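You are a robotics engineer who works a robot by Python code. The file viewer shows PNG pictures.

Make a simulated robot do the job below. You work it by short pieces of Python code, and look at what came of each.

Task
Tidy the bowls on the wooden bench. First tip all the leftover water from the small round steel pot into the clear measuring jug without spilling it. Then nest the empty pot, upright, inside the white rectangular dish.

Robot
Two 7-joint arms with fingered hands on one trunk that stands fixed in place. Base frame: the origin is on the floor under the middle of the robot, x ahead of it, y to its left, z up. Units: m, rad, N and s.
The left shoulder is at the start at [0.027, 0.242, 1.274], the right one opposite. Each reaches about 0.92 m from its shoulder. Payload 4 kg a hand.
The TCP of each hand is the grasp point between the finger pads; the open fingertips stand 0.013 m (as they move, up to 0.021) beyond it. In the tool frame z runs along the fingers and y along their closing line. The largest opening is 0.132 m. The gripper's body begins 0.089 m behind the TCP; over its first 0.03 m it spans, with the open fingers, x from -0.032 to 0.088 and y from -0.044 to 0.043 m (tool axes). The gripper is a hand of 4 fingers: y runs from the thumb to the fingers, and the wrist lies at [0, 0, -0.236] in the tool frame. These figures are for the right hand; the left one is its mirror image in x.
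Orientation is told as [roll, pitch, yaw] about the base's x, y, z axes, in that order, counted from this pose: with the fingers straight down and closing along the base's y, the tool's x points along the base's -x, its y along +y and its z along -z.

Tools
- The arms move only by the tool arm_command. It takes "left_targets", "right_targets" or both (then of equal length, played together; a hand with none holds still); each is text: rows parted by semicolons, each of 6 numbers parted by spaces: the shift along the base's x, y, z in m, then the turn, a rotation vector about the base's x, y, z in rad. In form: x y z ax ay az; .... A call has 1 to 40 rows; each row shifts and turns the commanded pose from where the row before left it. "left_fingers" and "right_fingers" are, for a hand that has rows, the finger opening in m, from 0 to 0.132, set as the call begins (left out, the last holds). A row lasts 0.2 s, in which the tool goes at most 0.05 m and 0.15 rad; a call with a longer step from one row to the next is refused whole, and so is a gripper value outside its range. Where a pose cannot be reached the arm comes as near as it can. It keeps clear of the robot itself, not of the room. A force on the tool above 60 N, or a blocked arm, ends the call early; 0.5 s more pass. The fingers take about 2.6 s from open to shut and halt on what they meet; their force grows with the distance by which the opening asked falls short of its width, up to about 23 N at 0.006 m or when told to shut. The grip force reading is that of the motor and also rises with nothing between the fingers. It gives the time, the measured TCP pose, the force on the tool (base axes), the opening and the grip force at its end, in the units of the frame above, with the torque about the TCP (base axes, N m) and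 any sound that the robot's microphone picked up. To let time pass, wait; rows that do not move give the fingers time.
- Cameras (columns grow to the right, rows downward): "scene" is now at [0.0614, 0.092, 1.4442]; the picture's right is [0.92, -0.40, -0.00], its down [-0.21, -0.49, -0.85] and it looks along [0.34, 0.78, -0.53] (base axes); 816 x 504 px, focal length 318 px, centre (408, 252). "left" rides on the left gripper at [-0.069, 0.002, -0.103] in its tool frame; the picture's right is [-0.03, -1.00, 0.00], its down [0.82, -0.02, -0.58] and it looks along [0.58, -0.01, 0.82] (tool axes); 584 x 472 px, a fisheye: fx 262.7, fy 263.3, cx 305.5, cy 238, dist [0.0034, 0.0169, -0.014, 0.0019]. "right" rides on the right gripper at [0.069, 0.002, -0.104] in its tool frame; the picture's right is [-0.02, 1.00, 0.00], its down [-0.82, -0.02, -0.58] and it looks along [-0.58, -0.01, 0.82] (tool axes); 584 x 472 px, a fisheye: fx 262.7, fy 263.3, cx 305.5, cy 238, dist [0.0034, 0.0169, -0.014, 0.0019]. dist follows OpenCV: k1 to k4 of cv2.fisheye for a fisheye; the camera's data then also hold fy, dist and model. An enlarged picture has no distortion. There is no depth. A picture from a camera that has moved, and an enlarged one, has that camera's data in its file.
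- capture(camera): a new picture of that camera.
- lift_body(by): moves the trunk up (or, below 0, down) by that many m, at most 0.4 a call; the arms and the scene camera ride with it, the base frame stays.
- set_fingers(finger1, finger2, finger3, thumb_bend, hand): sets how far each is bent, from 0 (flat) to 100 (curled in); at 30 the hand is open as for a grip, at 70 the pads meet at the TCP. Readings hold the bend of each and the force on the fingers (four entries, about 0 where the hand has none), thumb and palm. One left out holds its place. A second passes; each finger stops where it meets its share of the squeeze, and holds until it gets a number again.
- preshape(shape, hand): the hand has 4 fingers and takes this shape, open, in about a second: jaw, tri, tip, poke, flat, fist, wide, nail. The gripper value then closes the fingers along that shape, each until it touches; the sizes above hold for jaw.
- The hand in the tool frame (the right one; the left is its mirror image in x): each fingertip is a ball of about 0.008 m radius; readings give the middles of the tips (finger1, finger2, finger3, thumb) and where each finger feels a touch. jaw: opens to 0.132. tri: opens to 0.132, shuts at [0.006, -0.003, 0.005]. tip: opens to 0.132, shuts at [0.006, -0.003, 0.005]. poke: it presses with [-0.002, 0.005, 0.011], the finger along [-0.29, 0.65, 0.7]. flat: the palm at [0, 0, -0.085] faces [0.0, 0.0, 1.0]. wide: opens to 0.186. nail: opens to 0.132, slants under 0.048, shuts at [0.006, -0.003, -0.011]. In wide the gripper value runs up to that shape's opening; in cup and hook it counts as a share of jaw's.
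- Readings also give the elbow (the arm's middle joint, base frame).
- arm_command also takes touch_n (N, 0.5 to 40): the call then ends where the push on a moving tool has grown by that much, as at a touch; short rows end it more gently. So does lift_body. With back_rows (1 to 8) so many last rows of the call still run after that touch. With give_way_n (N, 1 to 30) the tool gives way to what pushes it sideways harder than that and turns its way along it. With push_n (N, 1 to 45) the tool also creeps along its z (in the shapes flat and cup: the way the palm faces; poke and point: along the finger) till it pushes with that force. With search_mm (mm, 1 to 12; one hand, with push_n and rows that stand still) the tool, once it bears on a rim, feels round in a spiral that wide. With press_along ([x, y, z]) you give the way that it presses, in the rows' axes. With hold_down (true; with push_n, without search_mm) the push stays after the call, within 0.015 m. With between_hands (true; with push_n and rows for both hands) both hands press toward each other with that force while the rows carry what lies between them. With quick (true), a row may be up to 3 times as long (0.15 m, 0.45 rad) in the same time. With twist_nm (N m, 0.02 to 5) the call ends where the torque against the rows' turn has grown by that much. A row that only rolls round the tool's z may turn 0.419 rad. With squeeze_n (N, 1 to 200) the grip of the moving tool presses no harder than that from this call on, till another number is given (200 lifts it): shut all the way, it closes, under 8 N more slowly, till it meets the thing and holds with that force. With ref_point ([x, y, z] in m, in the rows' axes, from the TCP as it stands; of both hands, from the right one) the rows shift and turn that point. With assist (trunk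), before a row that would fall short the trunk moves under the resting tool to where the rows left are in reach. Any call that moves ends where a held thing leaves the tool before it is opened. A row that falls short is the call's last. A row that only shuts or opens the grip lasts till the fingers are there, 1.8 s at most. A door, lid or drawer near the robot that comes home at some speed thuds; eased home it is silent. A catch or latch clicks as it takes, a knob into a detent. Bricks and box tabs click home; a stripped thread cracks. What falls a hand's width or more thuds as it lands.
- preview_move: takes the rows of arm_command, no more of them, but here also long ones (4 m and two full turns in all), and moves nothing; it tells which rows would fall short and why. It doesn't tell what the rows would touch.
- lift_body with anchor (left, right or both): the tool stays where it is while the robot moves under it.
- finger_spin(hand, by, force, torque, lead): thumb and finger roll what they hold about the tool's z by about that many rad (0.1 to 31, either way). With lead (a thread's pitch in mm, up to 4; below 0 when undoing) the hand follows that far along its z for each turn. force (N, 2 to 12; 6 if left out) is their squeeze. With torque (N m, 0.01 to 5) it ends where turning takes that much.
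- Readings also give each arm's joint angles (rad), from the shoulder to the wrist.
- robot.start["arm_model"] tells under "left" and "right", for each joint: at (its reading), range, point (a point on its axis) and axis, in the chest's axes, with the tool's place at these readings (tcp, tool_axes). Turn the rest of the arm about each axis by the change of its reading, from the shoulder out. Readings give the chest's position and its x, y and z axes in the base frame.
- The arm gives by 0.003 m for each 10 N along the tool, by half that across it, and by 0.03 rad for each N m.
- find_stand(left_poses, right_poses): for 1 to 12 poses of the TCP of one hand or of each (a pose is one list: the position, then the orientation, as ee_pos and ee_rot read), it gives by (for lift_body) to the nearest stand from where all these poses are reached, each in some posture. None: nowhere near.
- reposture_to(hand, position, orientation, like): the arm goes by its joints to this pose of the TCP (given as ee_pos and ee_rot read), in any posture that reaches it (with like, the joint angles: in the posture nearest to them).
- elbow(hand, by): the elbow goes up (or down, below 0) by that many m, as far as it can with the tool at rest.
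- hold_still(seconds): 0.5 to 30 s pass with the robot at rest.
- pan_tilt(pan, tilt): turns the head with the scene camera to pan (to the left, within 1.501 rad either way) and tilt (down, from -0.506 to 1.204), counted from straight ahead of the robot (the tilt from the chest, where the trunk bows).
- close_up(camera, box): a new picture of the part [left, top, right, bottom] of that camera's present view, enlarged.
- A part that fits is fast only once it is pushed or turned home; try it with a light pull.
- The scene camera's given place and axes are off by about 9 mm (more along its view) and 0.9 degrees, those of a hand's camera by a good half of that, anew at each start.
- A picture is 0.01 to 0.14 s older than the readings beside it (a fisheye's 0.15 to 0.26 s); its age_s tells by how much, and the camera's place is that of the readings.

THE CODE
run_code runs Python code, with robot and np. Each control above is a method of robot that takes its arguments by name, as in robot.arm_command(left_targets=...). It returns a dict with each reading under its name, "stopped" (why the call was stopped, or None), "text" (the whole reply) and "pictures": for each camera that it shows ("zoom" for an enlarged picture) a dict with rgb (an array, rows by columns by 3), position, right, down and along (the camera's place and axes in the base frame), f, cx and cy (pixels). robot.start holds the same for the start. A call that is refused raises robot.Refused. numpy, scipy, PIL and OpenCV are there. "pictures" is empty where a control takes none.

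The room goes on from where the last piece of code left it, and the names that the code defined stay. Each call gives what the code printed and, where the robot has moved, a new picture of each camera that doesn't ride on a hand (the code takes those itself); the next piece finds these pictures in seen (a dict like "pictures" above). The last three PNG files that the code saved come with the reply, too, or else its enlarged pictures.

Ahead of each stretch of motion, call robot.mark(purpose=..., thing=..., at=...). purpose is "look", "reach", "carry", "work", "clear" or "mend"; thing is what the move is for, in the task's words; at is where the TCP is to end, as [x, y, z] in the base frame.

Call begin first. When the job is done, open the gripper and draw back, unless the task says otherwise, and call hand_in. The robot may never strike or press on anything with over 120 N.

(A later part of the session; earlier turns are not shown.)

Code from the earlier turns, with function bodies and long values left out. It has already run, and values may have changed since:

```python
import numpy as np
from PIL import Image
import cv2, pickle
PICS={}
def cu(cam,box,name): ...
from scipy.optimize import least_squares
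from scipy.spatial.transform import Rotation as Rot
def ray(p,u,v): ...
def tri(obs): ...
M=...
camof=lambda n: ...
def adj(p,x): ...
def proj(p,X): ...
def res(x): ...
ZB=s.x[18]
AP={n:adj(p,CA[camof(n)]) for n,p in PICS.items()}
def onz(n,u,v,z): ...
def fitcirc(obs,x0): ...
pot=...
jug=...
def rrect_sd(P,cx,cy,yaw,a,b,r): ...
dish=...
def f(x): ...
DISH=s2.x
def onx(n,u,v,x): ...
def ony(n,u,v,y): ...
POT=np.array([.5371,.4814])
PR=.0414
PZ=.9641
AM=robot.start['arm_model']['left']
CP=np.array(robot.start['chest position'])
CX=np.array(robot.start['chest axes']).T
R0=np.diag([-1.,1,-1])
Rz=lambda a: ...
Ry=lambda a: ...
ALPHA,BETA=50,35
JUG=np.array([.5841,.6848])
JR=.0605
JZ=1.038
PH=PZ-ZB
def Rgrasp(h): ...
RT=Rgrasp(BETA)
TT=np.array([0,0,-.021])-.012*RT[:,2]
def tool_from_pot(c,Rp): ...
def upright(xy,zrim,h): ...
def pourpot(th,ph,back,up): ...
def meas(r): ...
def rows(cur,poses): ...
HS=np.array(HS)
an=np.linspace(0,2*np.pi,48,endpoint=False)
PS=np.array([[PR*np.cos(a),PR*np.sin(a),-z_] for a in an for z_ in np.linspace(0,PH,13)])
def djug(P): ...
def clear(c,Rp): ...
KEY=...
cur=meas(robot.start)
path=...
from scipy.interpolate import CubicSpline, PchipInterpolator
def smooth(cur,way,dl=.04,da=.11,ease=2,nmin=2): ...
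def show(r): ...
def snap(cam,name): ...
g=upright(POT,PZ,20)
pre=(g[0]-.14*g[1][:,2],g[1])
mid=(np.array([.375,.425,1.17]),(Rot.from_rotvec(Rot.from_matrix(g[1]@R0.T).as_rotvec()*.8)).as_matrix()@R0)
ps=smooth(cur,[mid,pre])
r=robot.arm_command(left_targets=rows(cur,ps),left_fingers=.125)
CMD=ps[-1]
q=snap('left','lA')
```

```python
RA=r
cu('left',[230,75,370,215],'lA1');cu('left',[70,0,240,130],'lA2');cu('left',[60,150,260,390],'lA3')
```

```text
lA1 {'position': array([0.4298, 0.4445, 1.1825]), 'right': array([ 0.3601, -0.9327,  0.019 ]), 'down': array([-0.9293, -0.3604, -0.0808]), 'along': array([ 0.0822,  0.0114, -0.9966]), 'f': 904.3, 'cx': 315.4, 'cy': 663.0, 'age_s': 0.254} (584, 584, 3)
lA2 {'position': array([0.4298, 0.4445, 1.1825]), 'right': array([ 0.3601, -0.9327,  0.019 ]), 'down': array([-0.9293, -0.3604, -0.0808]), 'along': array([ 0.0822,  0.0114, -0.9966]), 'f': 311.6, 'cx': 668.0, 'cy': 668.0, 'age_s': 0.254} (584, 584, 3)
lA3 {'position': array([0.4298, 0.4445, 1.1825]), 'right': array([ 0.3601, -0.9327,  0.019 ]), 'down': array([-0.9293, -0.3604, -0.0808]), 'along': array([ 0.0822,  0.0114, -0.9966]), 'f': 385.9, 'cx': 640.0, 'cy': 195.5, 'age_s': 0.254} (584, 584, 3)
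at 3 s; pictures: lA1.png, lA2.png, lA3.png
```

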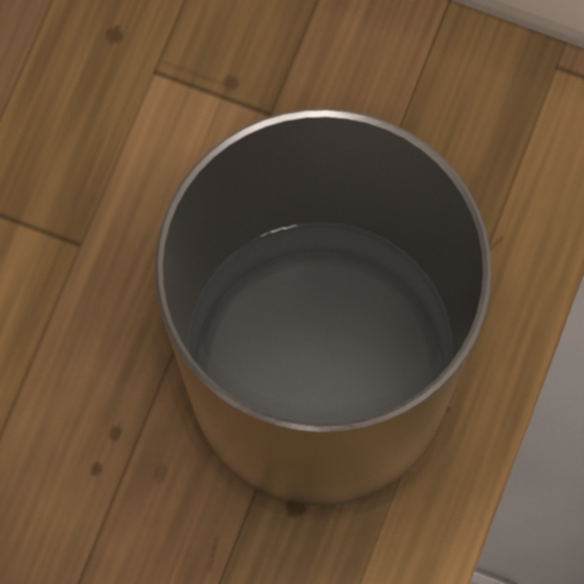

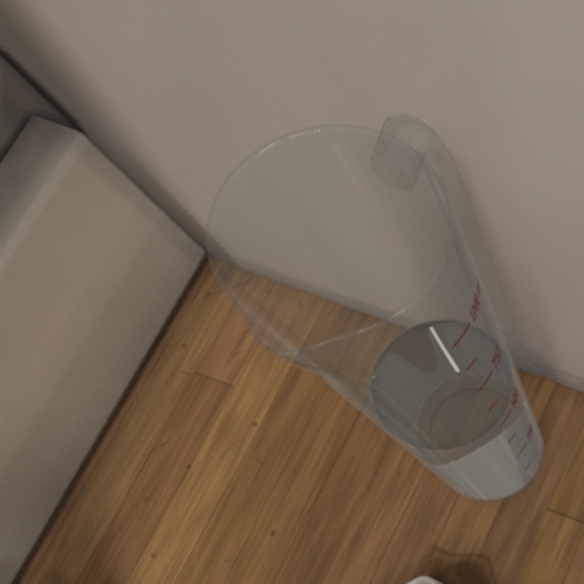

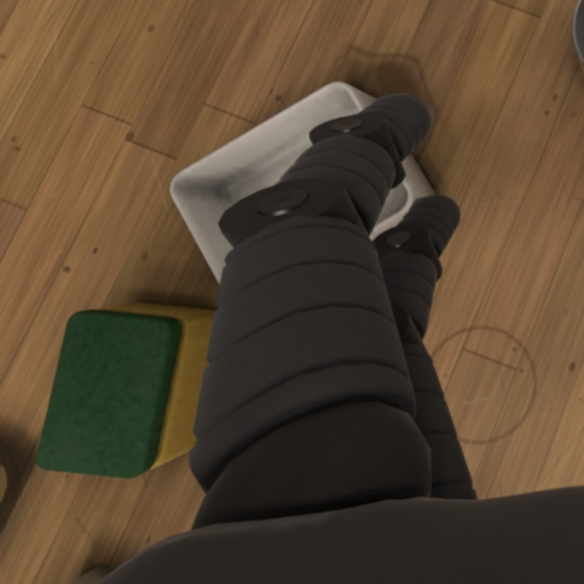

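```python
M[0].append(('lA1',116,433));M[1].append(('lA1',96,469));M[2].append(('lA1',160,472));M[3].append(('lA1',296,508));M[4].append(('lA1',114,35))
M[6].append(('lA3',130,136));M[7].append(('lA3',66,269));M[9].append(('lA1',558,68));M[10].append(('lA1',80,244));M[8].append(('lA2',255,424))
M.append([('lA1',156,72),('r2',197,462)])
potA=[('lA1',325,110),('lA1',240,131),('lA1',180,188),('lA1',157,265),('lA1',178,350),('lA1',240,411),('lA1',320,431),('lA1',400,413),('lA1',465,355),('lA1',490,275),('lA1',470,197),('lA1',410,133)]
jugA=[('lA2',320,125),('lA2',260,150),('lA2',222,187),('lA2',207,235),('lA2',380,131),('lA2',440,180),('lA2',453,235),('lA2',425,287),('lA2',385,321)]
dishA=[('lA3',320,87),('lA3',250,130),('lA3',185,169),('lA3',171,190),('lA3',200,247),('lA3',350,84)]
jugS=[o for o in jug if o!=('s2',310,177) and o!=('r3',350,304)]
def grp(n):
    if n[0] in 'sz':return 's'
    if n[0]=='r':return 'r'
    return n[:2] if n[1].isupper() else 'l'
def camframe(p):return np.array([p['right'],p['down'],p['along']]).T
def offs(x,n):
    g_=grp(n)
    if g_=='s':return x[0:6]
    if g_=='r':return x[12:18]
    F=camframe(PICS[n]);o=np.r_[F@x[6:9],F@x[9:12]]
    return o+(x[18:24] if g_=='l' else x[24:30])
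def unp(p,u,v,z):
    o,d=ray(p,u,v);return o+d*(z-o[2])/d[2]
names={o[0] for m in M for o in m}|{o[0] for o in pot+potA+jug+jugA+dish+dishA}
def res2(x):
    A={n:adj(PICS[n],offs(x,n)) for n in names};r=[]
    for i,(sp,sr) in enumerate([(.006,.009),(.003,.005),(.003,.005),(.001,.002),(.001,.002)]):
        r+=list(x[6*i:6*i+3]/sp)+list(x[6*i+3:6*i+6]/sr)
    zb=x[30];pt=x[31:35];jg=x[35:39];ds=x[39:46];P=x[46:].reshape(-1,2)
    for m,xy in zip(M,P):
        for n,u,v in m:r+=list((proj(A[n],[xy[0],xy[1],zb])[0]-[u,v])/1.2)
    r+=[(np.linalg.norm(unp(A[n],u,v,pt[2])[:2]-pt[:2])-pt[3])/.0007 for n,u,v in pot+potA]
    r+=[(np.linalg.norm(unp(A[n],u,v,jg[2])[:2]-jg[:2])-jg[3])/.002 for n,u,v in jugS+jugA]
    r+=[rrect_sd(unp(A[n],u,v,ds[0]),*ds[1:])/.0007 for n,u,v in dish+dishA]
    return np.array(r)
x0=np.r_[np.zeros(30),ZB,POT,PZ,PR,JUG,JZ,JR,DISH,np.array([tri(m)[0][:2] for m in M]).ravel()]
sb=least_squares(res2,x0,loss='soft_l1',x_scale=.01);x=sb.x
print(x[:30].reshape(5,6));print('zb',x[30],'pot',x[31:35],'jug',x[35:39],'dish',x[39:46]);print(res2(x)[30:].round(1))
print(np.sqrt(np.diag(np.linalg.inv(sb.jac.T@sb.jac)))[30:46])
```

```text
[[ 0.0059  0.001   0.0017  0.0045 -0.005  -0.0006]
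 [ 0.      0.005  -0.0014 -0.0011 -0.0018  0.0059]
 [ 0.0005  0.0002 -0.0035  0.005   0.0048  0.0025]
 [-0.     -0.0001  0.0003 -0.0002  0.0007 -0.0003]
 [-0.0001  0.0001 -0.0001  0.0004 -0.0004 -0.0002]]
zb 0.8994149594319221 pot [0.5336 0.478  0.9706 0.0409] jug [0.5796 0.6762 1.0457 0.0586] dish [ 0.9335  0.368   0.6552 -0.6318  0.0651  0.0497  0.0111]
[  0.4   0.    0.2   0.5   0.2   0.5  -0.2  -0.5   0.1   0.7  -0.    0.1   0.8   0.2   0.2  -0.3   0.1  -0.3  -0.2   0.1   0.4   0.2   0.7   0.2
  -1.1   2.1  -0.1  -0.5  -0.9  -0.1  -0.8   0.   -0.2   0.2  -0.7   0.2  -0.4  -0.    0.2   0.3  -0.6   0.3   0.8  -0.9   0.4   0.2  -0.8   0.9
  -0.3  -0.1  -0.2   0.9  64.9  -9.8  -0.9  -0.6   0.4   0.2  -0.1  -0.   36.1 -60.2   0.3   0.1   0.6   0.   -0.5  -0.    0.2  -0.8   1.2  -1.
  -0.1   0.5   0.2   0.3  -0.6  -0.7   0.2  -0.3   2.5  -0.5  66.7  -0.7  -0.4  -0.   -0.2   1.1  -0.5   0.5   0.    0.6   2.    0.1  -0.5   0.3
   0.1   0.2   0.8   0.5   0.   -0.   -0.1  -0.2  -0.6  -0.8  -0.2   0.3   0.1  -1.1  -0.8   0.   -0.1  -0.2  -0.2   0.3   0.6  -0.   -0.3  -0.3
  -0.   -0.3   0.4   1.7  -0.3   0.3   0.3  -0.4   0.1  -0.    0.5  -0.4  -0.5   0.1  -0.1  -2.3   0.7   0.4  -0.6  -0.2  -0.1   0.5   0.2   0.6
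  -0.8  -0.3   0.5   0.5  -0.    0.5   1.2   0.8  -0.4   0.5   0.3   0.4  -0.2  -0.2   0.9   0.3   0.1  -0.2  -0.7  -0.8  -2.    0.    0.    0.
   0.3  -1.5  -0.   -0.5  -2.3  -1.    1.4   0.2  -0.1  -1.6  -0.2   2. ]
[0.0037 0.0023 0.0025 0.0034 0.0003 0.003  0.0045 0.0036 0.0008 0.0036 0.0027 0.0031 0.0061 0.0005 0.0004 0.0011]
at 3 s; pictures: none, as the robot has not moved
```

```python
M[7].pop();M[8].pop();M.pop()
x0=x[:-2].copy()
sb=least_squares(res2,x0,loss='soft_l1',x_scale=.01);x=sb.x
print(x[:30].reshape(5,6));print('zb',x[30],'pot',x[31:35],'jug',x[35:39],'dish',x[39:46]);print(np.abs(res2(x)[30:]).max())
print(np.sqrt(np.diag(np.linalg.inv(sb.jac.T@sb.jac)))[30:46])
t,R=meas(RA);tips=t+np.array(RA['left_fingertips'])@R.T
im=cv2.resize(PICS['lA']['rgb'],None,fx=2,fy=2,interpolation=cv2.INTER_CUBIC);im=np.clip(im*1.6,0,255).astype(np.uint8)
for P_,col in((PICS['lA'],(255,0,0)),(adj(PICS['lA'],offs(x,'lA')),(0,255,0))):
    for tp in tips:
        u=proj(P_,tp)[0];d=np.linalg.norm(tp-P_['position']);cv2.circle(im,(int(u[0]*2),int(u[1]*2)),int(2*263*.008/d),col,1)
Image.fromarray(im).save('ov.png')
```

```text
[[ 0.0061  0.0016  0.001   0.0051 -0.0052 -0.001 ]
 [ 0.0004  0.0042 -0.0011 -0.0013 -0.0037  0.0043]
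 [ 0.0004  0.0003 -0.0028  0.0047  0.0055  0.0009]
 [-0.0001 -0.0002  0.0003 -0.0005  0.0003 -0.0006]
 [-0.0001  0.0001 -0.0001  0.0005  0.0001  0.0003]]
zb 0.8988842298506576 pot [0.5342 0.4787 0.9701 0.0409] jug [0.5804 0.6775 1.0452 0.0588] dish [ 0.9334  0.3684  0.6558 -0.6312  0.0651  0.0497  0.0111]
2.359594261646308
[0.0037 0.0023 0.0025 0.0033 0.0003 0.003  0.0045 0.0035 0.0008 0.0035 0.0027 0.0031 0.006  0.0005 0.0004 0.0011]
at 3 s; pictures: ov.png
```

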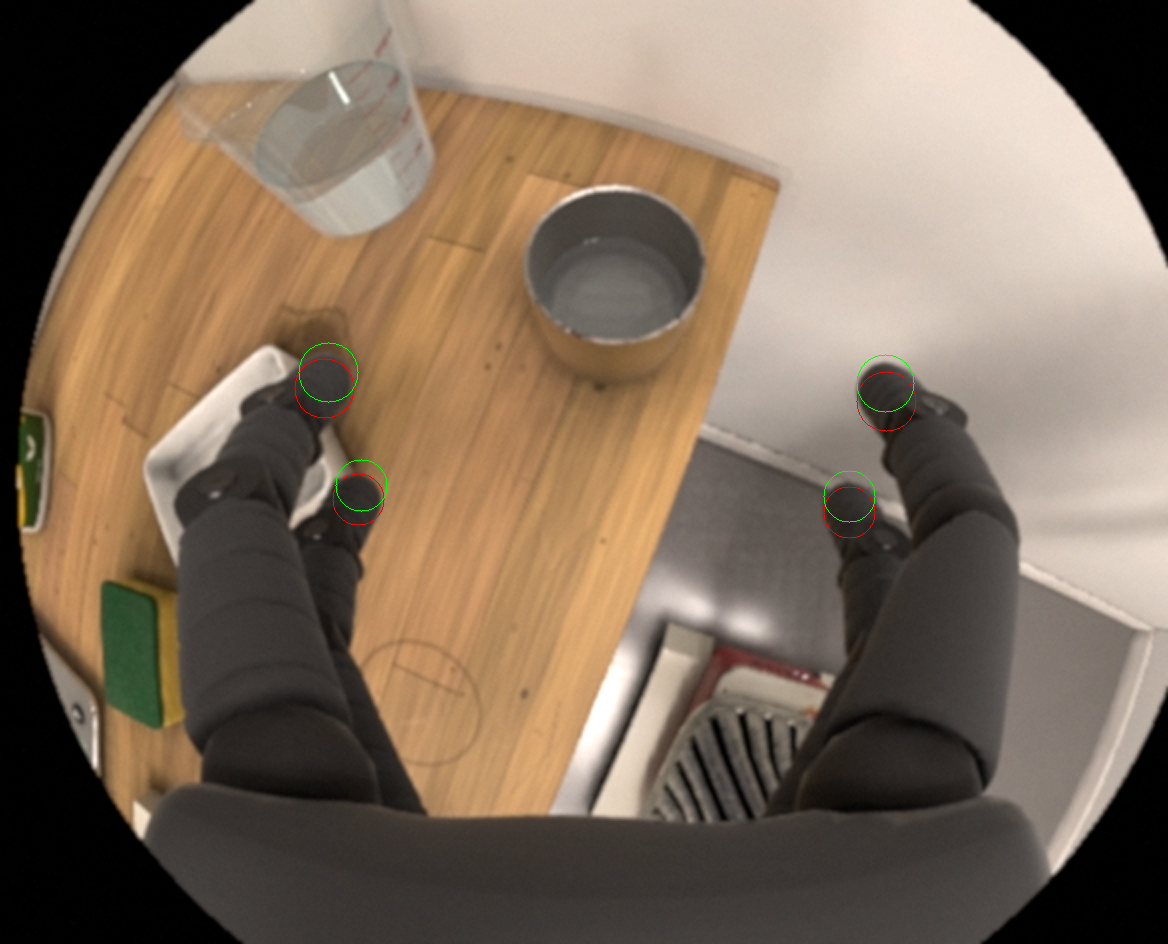

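```python
ZB=.898;POT=np.array([.5337,.4786]);PZ=.969;PR=.041;PH=.0713
JUG=np.array([.580,.678]);JZ=1.045;JR=.059;DISH=x[39:46].copy();XB=x.copy()
g=upright(POT,PZ,20)
ps=smooth(CMD,[g],dl=.03);print(len(ps),g[0])
robot.mark(purpose='reach',thing='small round steel pot',at=g[0].tolist())
r=robot.arm_command(left_targets=rows(CMD,ps),left_fingers=.112);show(r);CMD=ps[-1];RB=r
print(meas(r)[0]-CMD[0],Rot.from_matrix(meas(r)[1]@CMD[1].T).as_rotvec())
q=snap('left','lB')
cu('scene',[470,240,590,360],'s6');cu('right',[460,120,540,200],'r4')
```

```text
7 [0.5265 0.476  0.9572]
None {'left_ee_pos': [0.5242, 0.4744, 0.9572], 'left_ee_rot': [-0.004, -0.695, 0.35], 'left_ft_force': [0.0, 0.4, 0.6], 'left_moment': [0.01, 0.01, -0.05], 'left_finger_gap': 0.1109, 'left_finger_force': 0.1, 'left_bend': [36.0, 36.0, 36.0, 37.0], 'left_finger forces': [0.1, 0.0, 0.0, 0.0, 0.0, 0.0], 'left_fingertips': [[-0.0178, 0.063, 0.0047], [0.0175, 0.0641, 0.0047], [0.0175, -0.0639, 0.005], [-0.0186, -0.064, 0.0063]], 'left_joint angles': [0.452, 1.304, -0.672, 2.002, -2.512, 1.093, -0.447], 'left_elbow': [0.0997, 0.5769, 1.1838]} 5.1 [0.0084, -0.0006, 1.2746]
[-0.0023 -0.0016  0.    ] [-0.004   0.0019 -0.0016]
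s6 {'position': array([0.0616, 0.092 , 1.4452]), 'right': array([ 0.9157, -0.4018, -0.0008]), 'down': array([-0.2141, -0.4864, -0.8471]), 'along': array([ 0.34  ,  0.7759, -0.5314]), 'f': 1334.9, 'cx': -104.4, 'cy': 50.4, 'age_s': 0.036} (504, 816, 3)
r4 {'position': array([0.4017, 0.0308, 1.4332]), 'right': array([0.0235, 0.9997, 0.0003]), 'down': array([ 0.8166, -0.0193,  0.5769]), 'along': array([ 0.5769, -0.0133, -0.8168]), 'f': 841.5, 'cx': -563.9, 'cy': 649.0, 'age_s': 0.225} (584, 584, 3)
at 5 s; pictures: scene, lB.png, s6.png, r4.png
```

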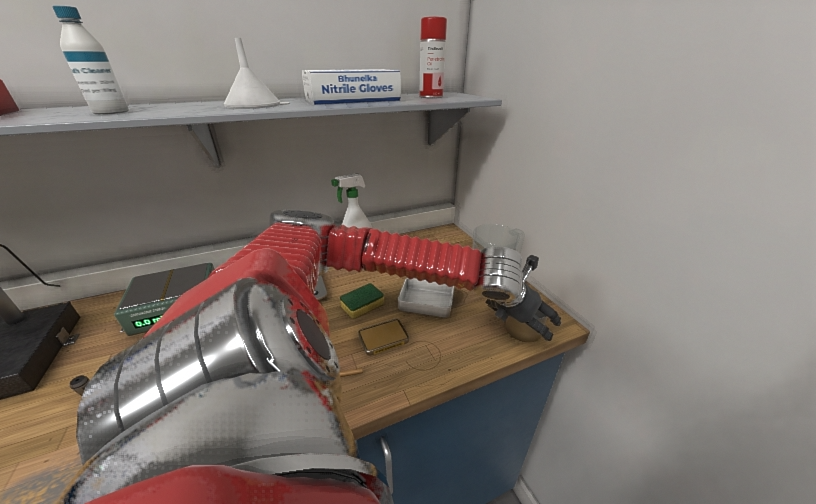

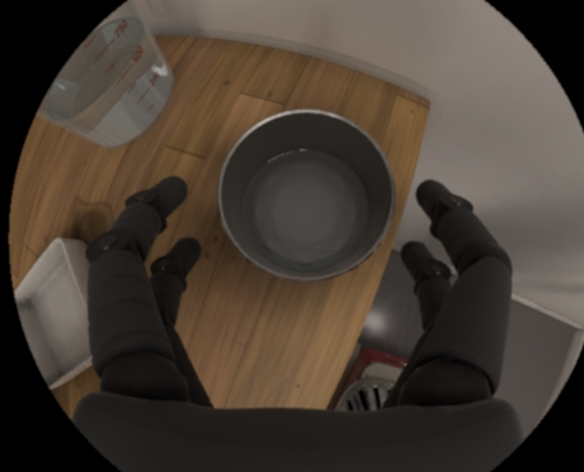

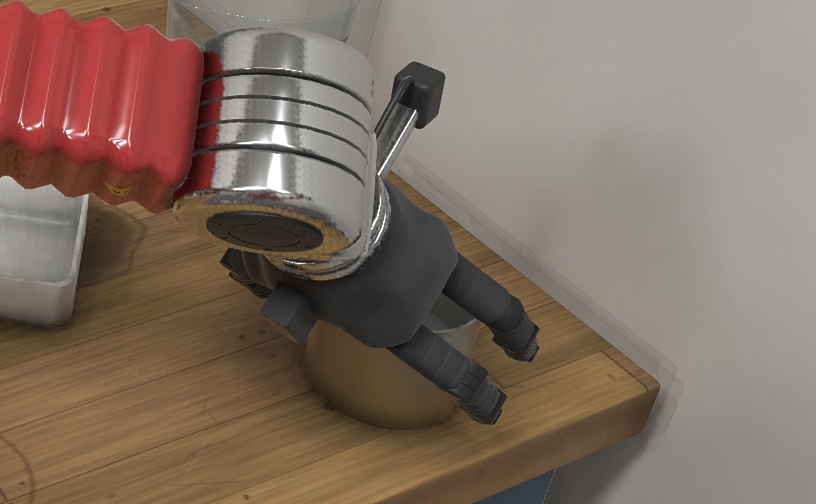

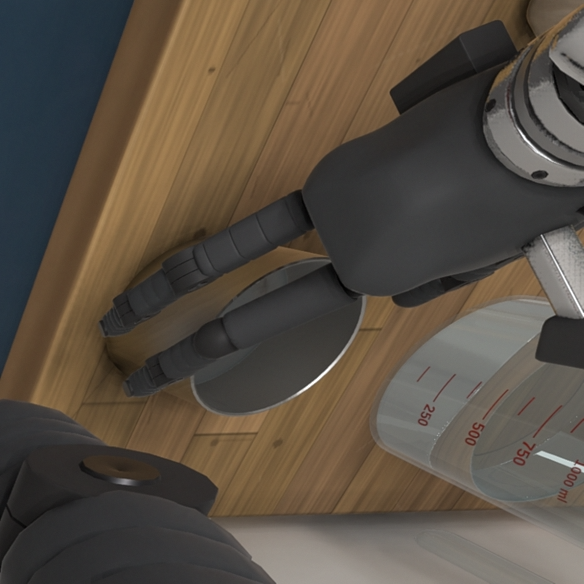

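```python
z=cu('left',[200,90,420,300],'lB1')
def rimfit(P_,pts,r_=None):
    f=lambda y:[np.linalg.norm(unp(P_,u,v,y[2])[:2]-y[:2])-PR for u,v in pts]
    s=least_squares(f,[*POT,PZ]);return s.x,np.abs(f(s.x)).max()
im=z['rgb'].copy()
for P_,col in((z,(255,0,0)),(adj(z,np.r_[camframe(z)@XB[6:9],camframe(z)@XB[9:12]]),(0,255,0))):
    for u in proj(P_,np.c_[POT[0]+PR*np.cos(an),POT[1]+PR*np.sin(an),PZ+0*an]):cv2.circle(im,(int(u[0]),int(u[1])),1,col,-1)
Image.fromarray(im).save('ov.png')
t,R=meas(RB);print(t+np.array(RB['left_fingertips'])@R.T)
```

```text
lB1 {'position': array([0.5099, 0.4713, 1.0796]), 'right': array([ 0.3595, -0.933 ,  0.0183]), 'down': array([-0.9296, -0.3598, -0.0803]), 'along': array([ 0.0815,  0.0119, -0.9966]), 'f': 582.3, 'cx': 278.2, 'cy': 414.3, 'age_s': 0.23} (584, 584, 3)
[[0.5184 0.5393 0.9648]
 [0.4926 0.5311 0.9422]
 [0.5363 0.4108 0.9423]
 [0.5632 0.4205 0.9645]]
at 5 s; pictures: lB1.png, ov.png
```

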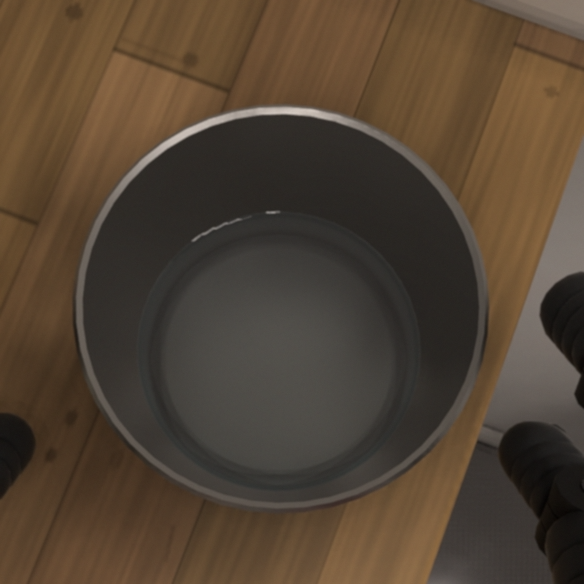

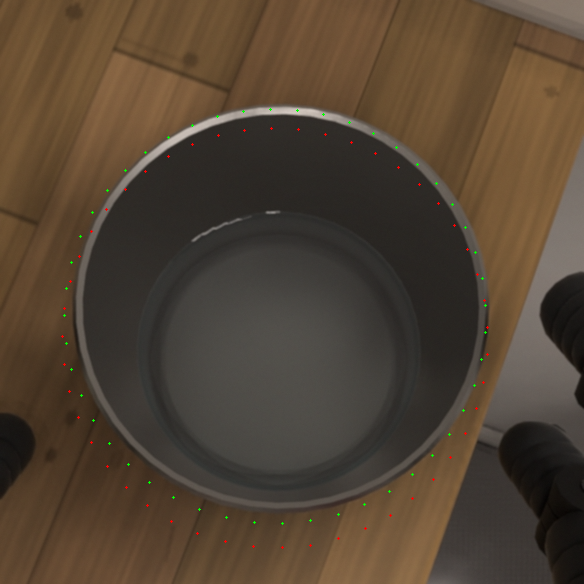

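```python
M[0].append(('lB1',71,418));M[1].append(('lB1',51,454));M[4].append(('lB1',75,11));M[9].append(('lB1',517,44));M[10].append(('lB1',37,222))
M.append([('lA1',156,72),('lB1',117,48)]);M.append([('lA1',231,82),('lB1',190,59)])
potB=[('lB1',280,106),('lB1',200,123),('lB1',130,172),('lB1',85,250),('lB1',75,310),('lB1',95,395),('lB1',150,464),('lB1',220,500),('lB1',280,507),('lB1',350,496),('lB1',420,458),('lB1',470,385),('lB1',487,305),('lB1',462,210),('lB1',400,143),('lB1',340,114)]
names|={'lB1'}
t,R=meas(RB);tipsB=t+np.array(RB['left_fingertips'])@R.T
TIPOBS=[(0,(171,193)),(1,(187,251)),(2,(414,255)),(3,(431,194))]
def offs(x,n):
    g_=grp(n)
    if g_=='s':return x[0:6]
    if g_=='r':return x[12:18]
    F=camframe(PICS[n]);o=np.r_[F@x[6:9],F@x[9:12]]
    return o+(x[18:24] if g_=='l' else x[24:30] if g_=='lA' else x[-6:])
def res3(x):
    A={n:adj(PICS[n],offs(x,n)) for n in names|{'lB'}};r=[]
    for i,(sp,sr) in enumerate([(.006,.009),(.003,.005),(.003,.005),(.001,.002),(.001,.002)]):
        r+=list(x[6*i:6*i+3]/sp)+list(x[6*i+3:6*i+6]/sr)
    r+=list(x[-6:-3]/.001)+list(x[-3:]/.002)
    zb=x[30];pt=x[31:35];jg=x[35:39];ds=x[39:46];P=x[46:-6].reshape(-1,2)
    for m,xy in zip(M,P):
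        for n,u,v in m:r+=list((proj(A[n],[xy[0],xy[1],zb])[0]-[u,v])/1.2)
    r+=[(np.linalg.norm(unp(A[n],u,v,pt[2])[:2]-pt[:2])-pt[3])/.0007 for n,u,v in pot+potA+potB]
    r+=[(np.linalg.norm(unp(A[n],u,v,jg[2])[:2]-jg[:2])-jg[3])/.002 for n,u,v in jugS+jugA]
    r+=[rrect_sd(unp(A[n],u,v,ds[0]),*ds[1:])/.0007 for n,u,v in dish+dishA]
    Pc=adj(PICS['lB'],np.r_[camframe(PICS['lB'])@x[6:9],camframe(PICS['lB'])@x[9:12]])
    for i,uv in TIPOBS:r+=list((proj(Pc,tipsB[i])[0]-uv)/2.5)
    return np.array(r)
x0=np.r_[XB[:46],np.array([unp(PICS[m[0][0]],*m[0][1:],.895)[:2] for m in M]).ravel(),np.zeros(6)]
sb=least_squares(res3,x0,loss='soft_l1',x_scale=.01);x=sb.x
print(x[:30].reshape(5,6),x[-6:]);print('zb',x[30],'pot',x[31:35],'jug',x[35:39],'dish',x[39:46]);print(np.abs(res3(x)[36:]).max(),res3(x)[-8:])
print(np.sqrt(np.diag(np.linalg.inv(sb.jac.T@sb.jac)))[30:46])
```

```text
[[ 0.0104  0.0005 -0.001   0.0053 -0.0069 -0.0015]
 [ 0.0027 -0.0004 -0.0012  0.0009 -0.0036  0.0033]
 [ 0.0046 -0.0009 -0.004   0.0047  0.0035 -0.    ]
 [ 0.0003  0.0003  0.001   0.0004 -0.0003 -0.0007]
 [ 0.0001 -0.0002 -0.0019 -0.0003  0.0004 -0.0004]] [-0.0013  0.0001  0.0006  0.0001  0.0003  0.0005]
zb 0.8973164140293681 pot [0.5402 0.478  0.9682 0.0409] jug [0.5861 0.6768 1.0439 0.0589] dish [ 0.9318  0.374   0.6549 -0.6301  0.0651  0.0498  0.0111]
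2.452613604665484 [ 1.1629 -0.2628 -0.0198 -0.6381  0.2146 -0.6951 -0.1253  0.0881]
[0.0023 0.0013 0.0011 0.0021 0.0002 0.0024 0.0035 0.0026 0.0008 0.0023 0.0013 0.0016 0.0058 0.0004 0.0003 0.0011]
at 5 s; pictures: none, as the robot has not moved
```

```python
def camadj(p,c):return adj(p,np.r_[camframe(p)@c[:3],camframe(p)@c[3:]])
ims=[]
for nm,box in(('lB2',[140,165,225,275]),('lB3',[385,165,470,275])):
    z=robot.close_up(camera='left',box=box)['pictures']['zoom'];PICS[nm]=z
    im=np.clip(z['rgb']*2.2,0,255).astype(np.uint8)
    for P_,col in((z,(255,0,0)),(camadj(z,x[6:12]),(0,255,0))):
        for tp in tipsB:
            d=tp-P_['position'];d/=np.linalg.norm(d);e1=np.cross(d,[1,0,0]);e1/=np.linalg.norm(e1);e2=np.cross(d,e1)
            for u in proj(P_,tp+.008*(np.outer(np.cos(an),e1)+np.outer(np.sin(an),e2))):cv2.circle(im,(int(u[0]),int(u[1])),1,col,-1)
    ims.append(im)
Image.fromarray(np.hstack(ims)).save('ov.png')
```

```text
at 5 s; pictures: ov.png
```

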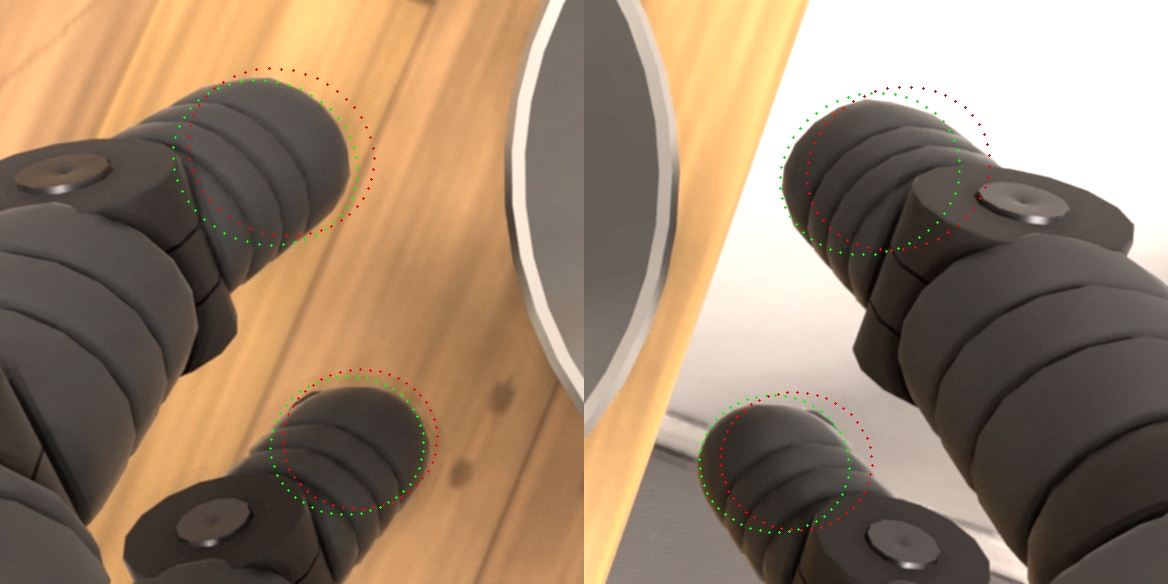

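```python
XB=x.copy();CAL=x[6:12].copy()
ZB=.8973;POT=np.array([.5408,.478]);PZ=.968;PH=.071;JUG=np.array([.5861,.6768]);JZ=1.044;DISH=x[39:46].copy()
TT=np.array([0,0,-.0215])-.005*RT[:,2]
g=upright(POT,PZ,20);err=meas(RB)[0]-CMD[0];print(g[0],g[0]-meas(RB)[0])
tgt=(g[0]-err,CMD[1])
ps=smooth(CMD,[tgt],dl=.02,ease=1)
robot.mark(purpose='reach',thing='small round steel pot',at=g[0].tolist())
r=robot.arm_command(left_targets=rows(CMD,ps),left_fingers=.097);CMD=ps[-1];show(r)
if r['stopped'] is None and np.linalg.norm(meas(r)[0]-g[0])<.004:
    r=robot.arm_command(left_targets='0 0 0 0 0 0',left_fingers=0.0,squeeze_n=20);show(r)
RC=r
t,R=meas(r);print(t+np.array(r['left_fingertips'])@R.T)
q=snap('left','lC');cu('left',[190,100,430,330],'lC1');cu('right',[460,120,540,200],'r4')
```

```text
[0.5378 0.4769 0.9503] [ 0.0136  0.0025 -0.0069]
None {'left_ee_pos': [0.5371, 0.4771, 0.9515], 'left_ee_rot': [-0.003, -0.698, 0.351], 'left_ft_force': [-0.4, 0.6, 0.0], 'left_moment': [0.03, 0.02, -0.01], 'left_finger_gap': 0.0997, 'left_finger_force': 0.1, 'left_bend': [41.0, 41.0, 41.0, 39.0], 'left_finger forces': [0.0, 0.1, 0.0, 0.0, 0.0, 0.1], 'left_fingertips': [[-0.0185, 0.0564, 0.0047], [0.0183, 0.0556, 0.0049], [0.0183, -0.056, 0.0051], [-0.0178, -0.0572, 0.0057]], 'left_joint angles': [0.475, 1.26, -0.677, 1.95, -2.515, 1.093, -0.483], 'left_elbow': [0.1008, 0.5744, 1.17]} 6.0 [0.0082, -0.0006, 1.2746]
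None {'left_ee_pos': [0.537, 0.4772, 0.9512], 'left_ee_rot': [-0.002, -0.694, 0.35], 'left_ft_force': [-0.3, 0.2, -0.3], 'left_mean force': [0.14, 0.09, 0.0], 'left_moment': [0.02, 0.12, -0.02], 'left_finger_gap': 0.0694, 'left_finger_force': 20.3, 'left_bend': [49.0, 48.0, 49.0, 49.0], 'left_finger forces': [17.2, 17.6, 16.2, 0.0, 17.9, 0.1], 'left_fingertips': [[-0.0172, 0.0433, 0.0051], [0.0185, 0.044, 0.0052], [0.0189, -0.043, 0.0046], [-0.0185, -0.0424, 0.0049]], 'left_touch': [[-0.0171, 0.0376, 0.0036], [0.0175, 0.039, 0.0059], [0.0169, -0.0387, 0.0059], [-0.0187, -0.0374, 0.0052]], 'left_joint angles': [0.475, 1.262, -0.677, 1.95, -2.513, 1.093, -0.485], 'left_elbow': [0.1008, 0.5744, 1.17]} 7.8 [0.0083, -0.0005, 1.2746]
  > left_touch: [[-0.0171, 0.0376, 0.0036], [0.0175, 0.039, 0.0059], [0.0169, -0.0387, 0.0059], [-0.0187, -0.0374, 0.0052]]
[[0.5377 0.5235 0.9582]
 [0.5117 0.5148 0.9353]
 [0.5408 0.4328 0.9356]
 [0.5678 0.4433 0.9593]]
lC1 {'position': array([0.5242, 0.4745, 1.0734]), 'right': array([ 0.3591, -0.9331,  0.0177]), 'down': array([-0.9297, -0.3594, -0.0802]), 'along': array([ 0.0812,  0.0123, -0.9966]), 'f': 535.6, 'cx': 279.0, 'cy': 354.7, 'age_s': 0.253} (584, 584, 3)
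r4 {'position': array([0.4015, 0.0309, 1.4332]), 'right': array([0.0234, 0.9997, 0.0001]), 'down': array([ 0.8166, -0.0192,  0.5769]), 'along': array([ 0.5768, -0.0134, -0.8168]), 'f': 841.5, 'cx': -563.9, 'cy': 649.0, 'age_s': 0.213} (584, 584, 3)
at 8 s; pictures: scene, lC.png, lC1.png, r4.png
```

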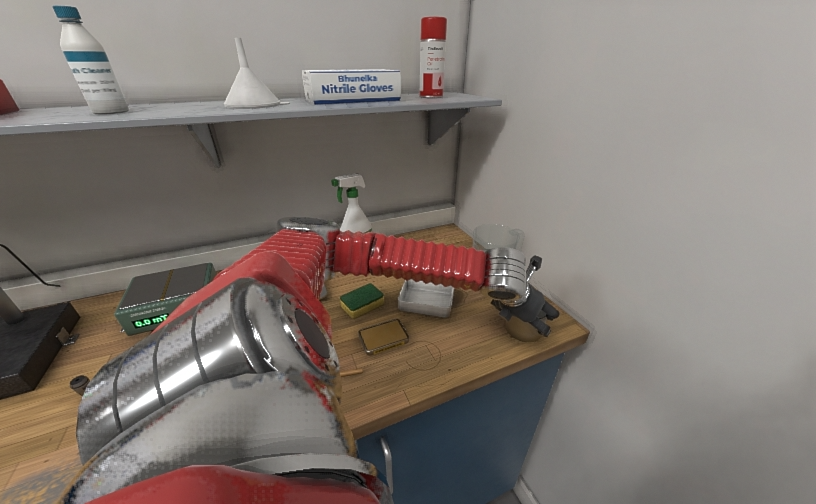

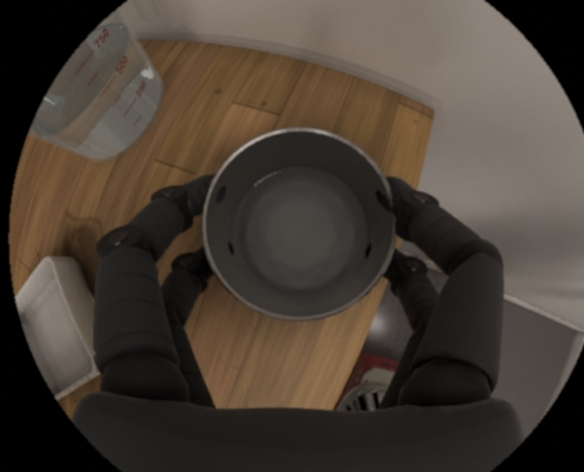

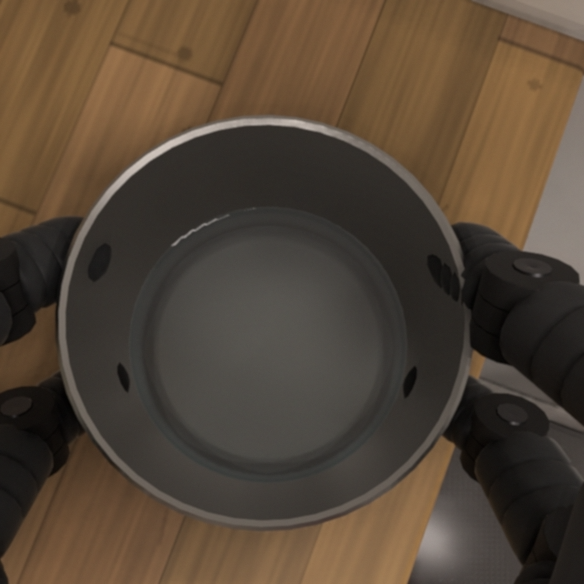

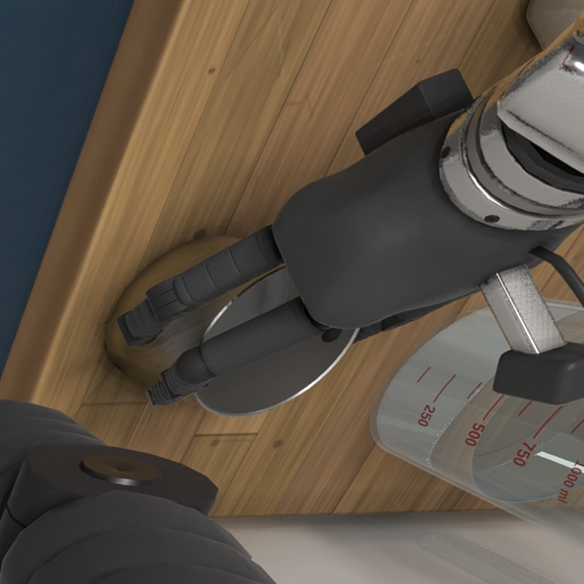

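```python
tgt=(CMD[0]+[-.003,.01,.09],CMD[1])
ps=smooth(CMD,[(CMD[0]+[0,0,.03],CMD[1]),tgt],dl=.025,ease=2)
robot.mark(purpose='carry',thing='small round steel pot',at=tool_from_pot(*pourpot(*KEY[0]))[0].tolist())
r=robot.arm_command(left_targets=rows(CMD,ps));CMD=ps[-1];show(r);RD=r
q=snap('left','lD');cu('left',[190,100,430,330],'lD1');cu('right',[460,120,584,230],'r5')
```

```text
None {'left_ee_pos': [0.5357, 0.4876, 1.0412], 'left_ee_rot': [-0.003, -0.697, 0.352], 'left_ft_force': [-0.2, 0.4, -3.1], 'left_moment': [0.0, 0.0, 0.01], 'left_finger_gap': 0.0689, 'left_finger_force': 20.1, 'left_bend': [49.0, 48.0, 49.0, 49.0], 'left_finger forces': [17.6, 17.9, 16.1, 0.0, 18.9, 0.0], 'left_fingertips': [[-0.0172, 0.0433, 0.0051], [0.0185, 0.044, 0.0052], [0.0189, -0.043, 0.0046], [-0.0185, -0.0423, 0.0047]], 'left_touch': [[-0.0168, 0.0383, 0.0046], [0.0173, 0.0389, 0.0058], [0.0175, -0.0382, 0.0059], [-0.018, -0.0379, 0.0047]], 'left_joint angles': [0.59, 1.353, -0.593, 2.018, -2.316, 1.215, -0.572], 'left_elbow': [0.0973, 0.5873, 1.2086]} 9.4 [0.0085, -0.0005, 1.2746]
  > left_touch: [[-0.0168, 0.0383, 0.0046], [0.0173, 0.0389, 0.0058], [0.0175, -0.0382, 0.0059], [-0.018, -0.0379, 0.0047]]
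lD1 {'position': array([0.5213, 0.4857, 1.1644]), 'right': array([ 0.3598, -0.9328,  0.0191]), 'down': array([-0.9295, -0.3601, -0.0803]), 'along': array([ 0.0818,  0.0111, -0.9966]), 'f': 535.6, 'cx': 279.0, 'cy': 354.7, 'age_s': 0.246} (584, 584, 3)
r5 {'position': array([0.4017, 0.031 , 1.4332]), 'right': array([ 0.0233,  0.9997, -0.    ]), 'down': array([ 0.8167, -0.019 ,  0.5767]), 'along': array([ 0.5766, -0.0135, -0.8169]), 'f': 276.8, 'cx': -9.7, 'cy': 593.3, 'age_s': 0.207} (584, 584, 3)
at 9 s; pictures: scene, lD.png, lD1.png, r5.png
```

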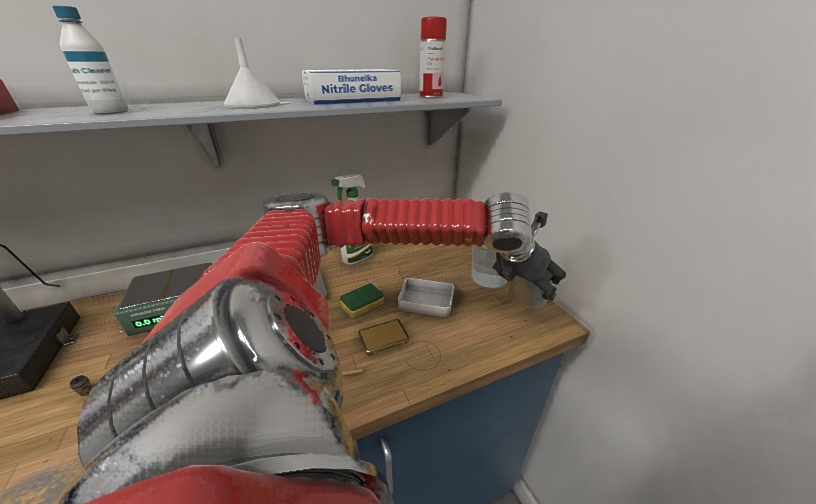

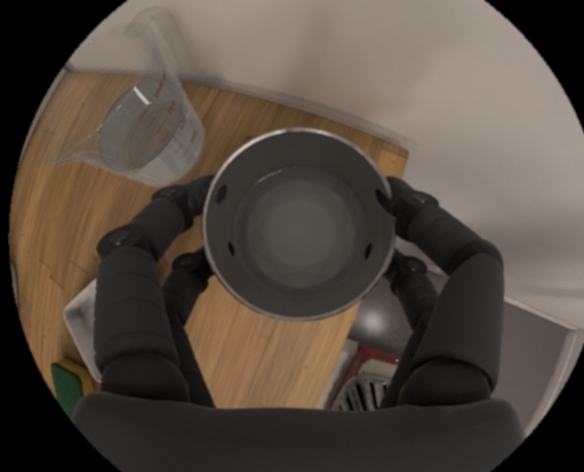

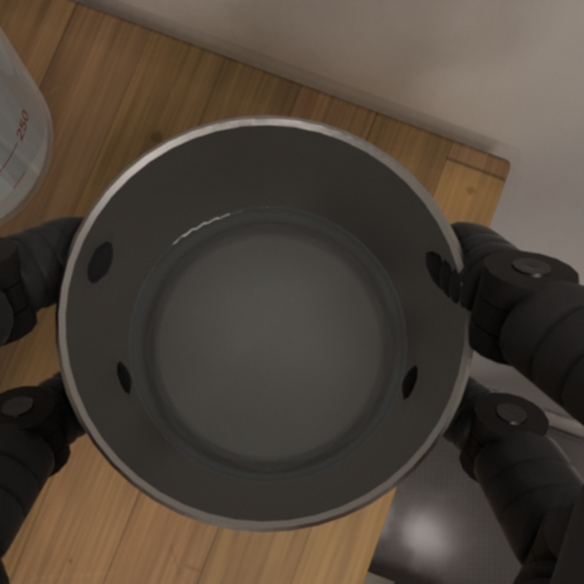

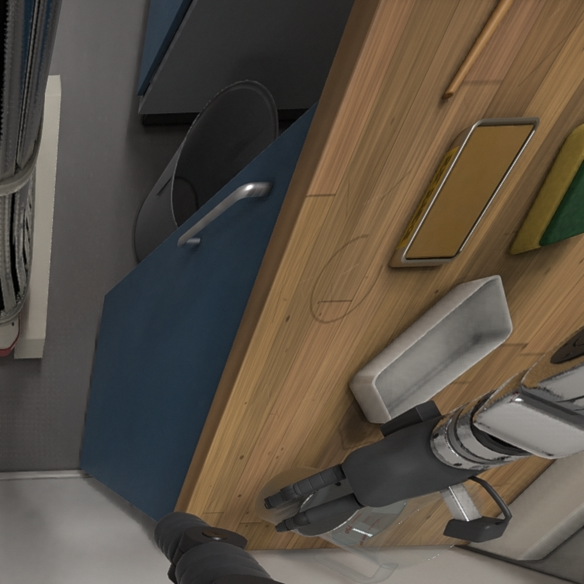

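```python
for n in PICS:
    if n in('lA2','r3','s2','l1','lA','lB','lB1','lA1'):AP[n]=adj(PICS[n],offs(XB,n))
z=cu('left',[30,0,230,200],'lD2');AP['lD2']=camadj(z,CAL)
im=np.clip(z['rgb']*1.4,0,255).astype(np.uint8)
for u in proj(AP['lD2'],np.c_[JUG[0]+JR*np.cos(an),JUG[1]+JR*np.sin(an),JZ+0*an]):cv2.circle(im,(int(u[0]),int(u[1])),1,(0,255,0),-1)
Image.fromarray(im).save('ov.png')
def tri2(obs):
    A=np.zeros((3,3));b=np.zeros(3)
    for n,u,v in obs:
        o,d=ray(AP[n],u,v);M_=np.eye(3)-np.outer(d,d);A+=M_;b+=M_@o
    return np.linalg.solve(A,b)
print('spout',tri2([('lA2',280,357),('r3',478,247)]),onz('lA2',280,357,JZ),onz('r3',478,247,JZ),onz('s2',240,150,JZ))
print('handle',tri2([('lA2',403,118),('r3',240,490),('s2',540,92)]))
```

```text
lD2 {'position': array([0.5213, 0.4857, 1.1644]), 'right': array([ 0.3598, -0.9328,  0.0191]), 'down': array([-0.9295, -0.3601, -0.0803]), 'along': array([ 0.0818,  0.0111, -0.9966]), 'f': 292.7, 'cx': 627.6, 'cy': 627.6, 'age_s': 0.246} (584, 584, 3)
spout [0.5138 0.6669 1.0467] [0.5145 0.6682 1.044 ] [0.5151 0.6746 1.044 ] [0.5142 0.6768 1.044 ]
handle [0.6733 0.6834 1.0348]
at 9 s; pictures: lD2.png, ov.png
```

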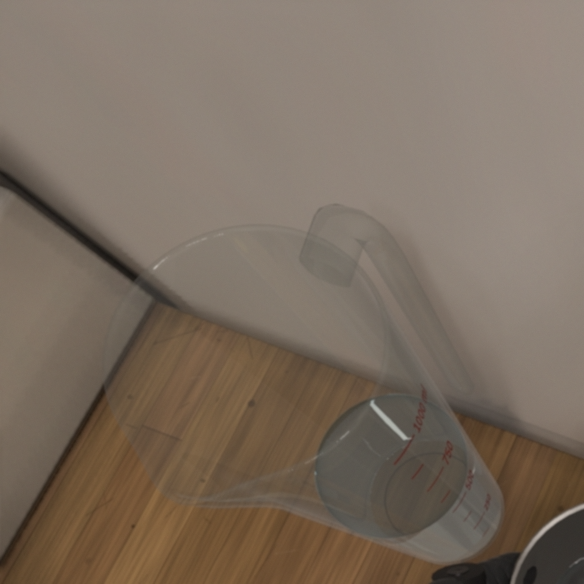

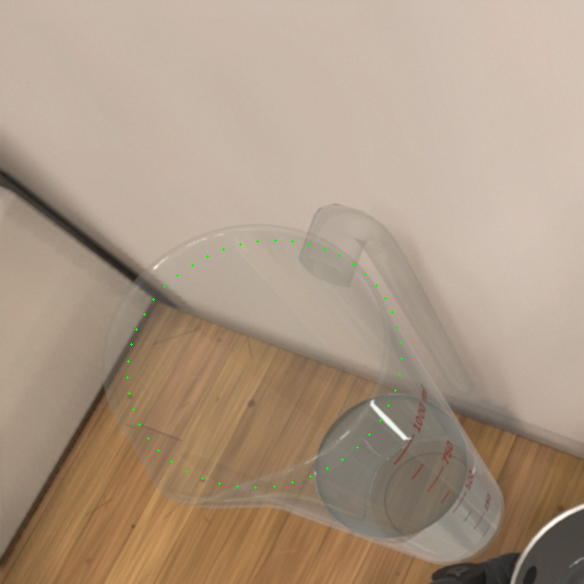

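```python
jugD=[('lD2',250,225),('lD2',200,237),('lD2',157,266),('lD2',120,312),('lD2',105,360),('lD2',300,232),('lD2',370,290),('lD2',388,350),('lD2',375,405),('lD2',342,438)]
ob=jugS+jugA+jugD
f=lambda y:[np.linalg.norm(unp(AP[n],u,v,y[2])[:2]-y[:2])-y[3] for n,u,v in ob]
sj=least_squares(f,[*JUG,JZ,JR],loss='soft_l1',f_scale=.002);print(sj.x,np.round(f(sj.x),3))
JUG=sj.x[:2].copy();JZ=sj.x[2];JR=sj.x[3]
PS=np.array([[PR*np.cos(a),PR*np.sin(a),-z_] for a in an for z_ in np.linspace(0,PH,13)])
HS[:32:,2]-=0  
def djug(P):
    d=P[:,:2]-JUG;r=np.linalg.norm(d,axis=1);a=np.degrees(np.arctan2(d[:,1],d[:,0]))%360
    rr=JR+.015*np.clip(1-np.abs(a-183)/25,0,1)
    return np.hypot(r-rr,np.maximum(P[:,2]-JZ,0))
KEY=[(0,-15,.050,.098),(15,-27,.042,.092),(30,-39,.034,.075),(45,-50,.028,.050),(60,-59,.025,.036),(75,-66,.022,.028),(90,-72,.019,.024),(105,-76,.016,.024),(113,-78,.014,.026)]
for k in KEY:print(k,clear(*pourpot(*k)),tool_from_pot(*pourpot(*k))[0])
print('wall',onz('lA1',584,45,ZB),onz('lA2',207,255,ZB))
```

```text
[0.5864 0.6786 1.0438 0.0592] [ 0.003 -0.003 -0.002 -0.001 -0.001  0.001  0.002  0.003  0.     0.    -0.001 -0.001 -0.007 -0.    -0.    -0.003 -0.002 -0.001  0.     0.001  0.002
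 -0.     0.001  0.008  0.009  0.009  0.009  0.009  0.005 -0.003 -0.005 -0.004 -0.007]
(0, -15, 0.05, 0.098) ('pot-jug 0.027 hand-jug 0.053 wall 0.139 wrist', array([0.353, 0.649, 1.305]), np.float64(0.522)) [0.4955 0.701  1.1241]
(15, -27, 0.042, 0.092) ('pot-jug 0.023 hand-jug 0.052 wall 0.132 wrist', array([0.402, 0.673, 1.337]), np.float64(0.575)) [0.5066 0.7172 1.13  ]
(30, -39, 0.034, 0.075) ('pot-jug 0.017 hand-jug 0.046 wall 0.096 wrist', array([0.454, 0.671, 1.344]), np.float64(0.61)) [0.5226 0.7279 1.1253]
(45, -50, 0.028, 0.05) ('pot-jug 0.013 hand-jug 0.033 wall 0.062 wrist', array([0.498, 0.646, 1.328]), np.float64(0.623)) [0.5392 0.7321 1.1121]
(60, -59, 0.025, 0.036) ('pot-jug 0.014 hand-jug 0.021 wall 0.042 wrist', array([0.527, 0.605, 1.307]), np.float64(0.619)) [0.5529 0.7309 1.1087]
(75, -66, 0.022, 0.028) ('pot-jug 0.018 hand-jug 0.017 wall 0.033 wrist', array([0.543, 0.558, 1.276]), np.float64(0.605)) [0.5643 0.7238 1.1093]
(90, -72, 0.019, 0.024) ('pot-jug 0.024 hand-jug 0.018 wall 0.031 wrist', array([0.546, 0.514, 1.236]), np.float64(0.588)) [0.5734 0.7129 1.1114]
(105, -76, 0.016, 0.024) ('pot-jug 0.034 hand-jug 0.022 wall 0.032 wrist', array([0.545, 0.478, 1.188]), np.float64(0.576)) [0.5794 0.6993 1.1145]
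(113, -78, 0.014, 0.026) ('pot-jug 0.042 hand-jug 0.021 wall 0.029 wrist', array([0.541, 0.463, 1.161]), np.float64(0.571)) [0.5819 0.6911 1.1168]
wall [0.6813 0.4363 0.8973] [0.6767 1.0256 0.8973]
at 9 s; pictures: none, as the robot has not moved
```

```python
k0=tool_from_pot(*pourpot(*KEY[0]))
ps=smooth(CMD,[(np.array([.522,.53,1.105]),CMD[1]),(np.array([.503,.61,1.128]),CMD[1]),k0],dl=.03,ease=2);print(len(ps))
robot.mark(purpose='carry',thing='small round steel pot',at=k0[0].tolist())
r=robot.arm_command(left_targets=rows(CMD,ps));CMD=ps[-1];show(r);RE=r
print(meas(r)[0]-CMD[0],Rot.from_matrix(meas(r)[1]@CMD[1].T).as_rotvec())
q=snap('left','lE');z=cu('left',[200,20,500,320],'lE1');AP['lE1']=camadj(z,CAL)
def ovl(n,gain=1.4,out='ov.png'):
    im=np.clip(PICS[n]['rgb']*gain,0,255).astype(np.uint8)
    for u in proj(AP[n],np.c_[JUG[0]+JR*np.cos(an),JUG[1]+JR*np.sin(an),JZ+0*an]):cv2.circle(im,(int(u[0]),int(u[1])),1,(0,255,0),-1)
    Image.fromarray(im).save(out)
ovl('lE1')
```

```text
11
None {'left_ee_pos': [0.4932, 0.7008, 1.123], 'left_ee_rot': [-0.006, -0.699, 0.351], 'left_ft_force': [0.2, -0.3, -2.7], 'left_moment': [0.01, 0.0, 0.01], 'left_finger_gap': 0.0689, 'left_finger_force': 20.3, 'left_bend': [49.0, 48.0, 49.0, 49.0], 'left_finger forces': [17.7, 17.7, 16.2, 0.0, 18.7, 0.0], 'left_fingertips': [[-0.0172, 0.0433, 0.0051], [0.0185, 0.044, 0.0052], [0.0189, -0.043, 0.0046], [-0.0185, -0.0423, 0.0047]], 'left_touch': [[-0.0164, 0.0375, 0.0045], [0.0181, 0.0387, 0.0059], [0.0168, -0.038, 0.0053], [-0.0176, -0.0377, 0.0056]], 'left_joint angles': [0.595, 1.738, -0.634, 1.593, -1.66, 0.841, -1.204], 'left_elbow': [0.0249, 0.5912, 1.3249]} 12.0 [0.0083, -0.0003, 1.2746]
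  > left_touch: [[-0.0164, 0.0375, 0.0045], [0.0181, 0.0387, 0.0059], [0.0168, -0.038, 0.0053], [-0.0176, -0.0377, 0.0056]]
[-0.0023 -0.0002 -0.0011] [-0.004  -0.0024 -0.0019]
lE1 {'position': array([0.4793, 0.6976, 1.2481]), 'right': array([ 0.3584, -0.9334,  0.0208]), 'down': array([-0.9298, -0.3589, -0.0821]), 'along': array([ 0.084 ,  0.0101, -0.9964]), 'f': 310.5, 'cx': 175.4, 'cy': 458.5, 'age_s': 0.235} (584, 584, 3)
at 12 s; pictures: scene, lE.png, lE1.png, ov.png
```

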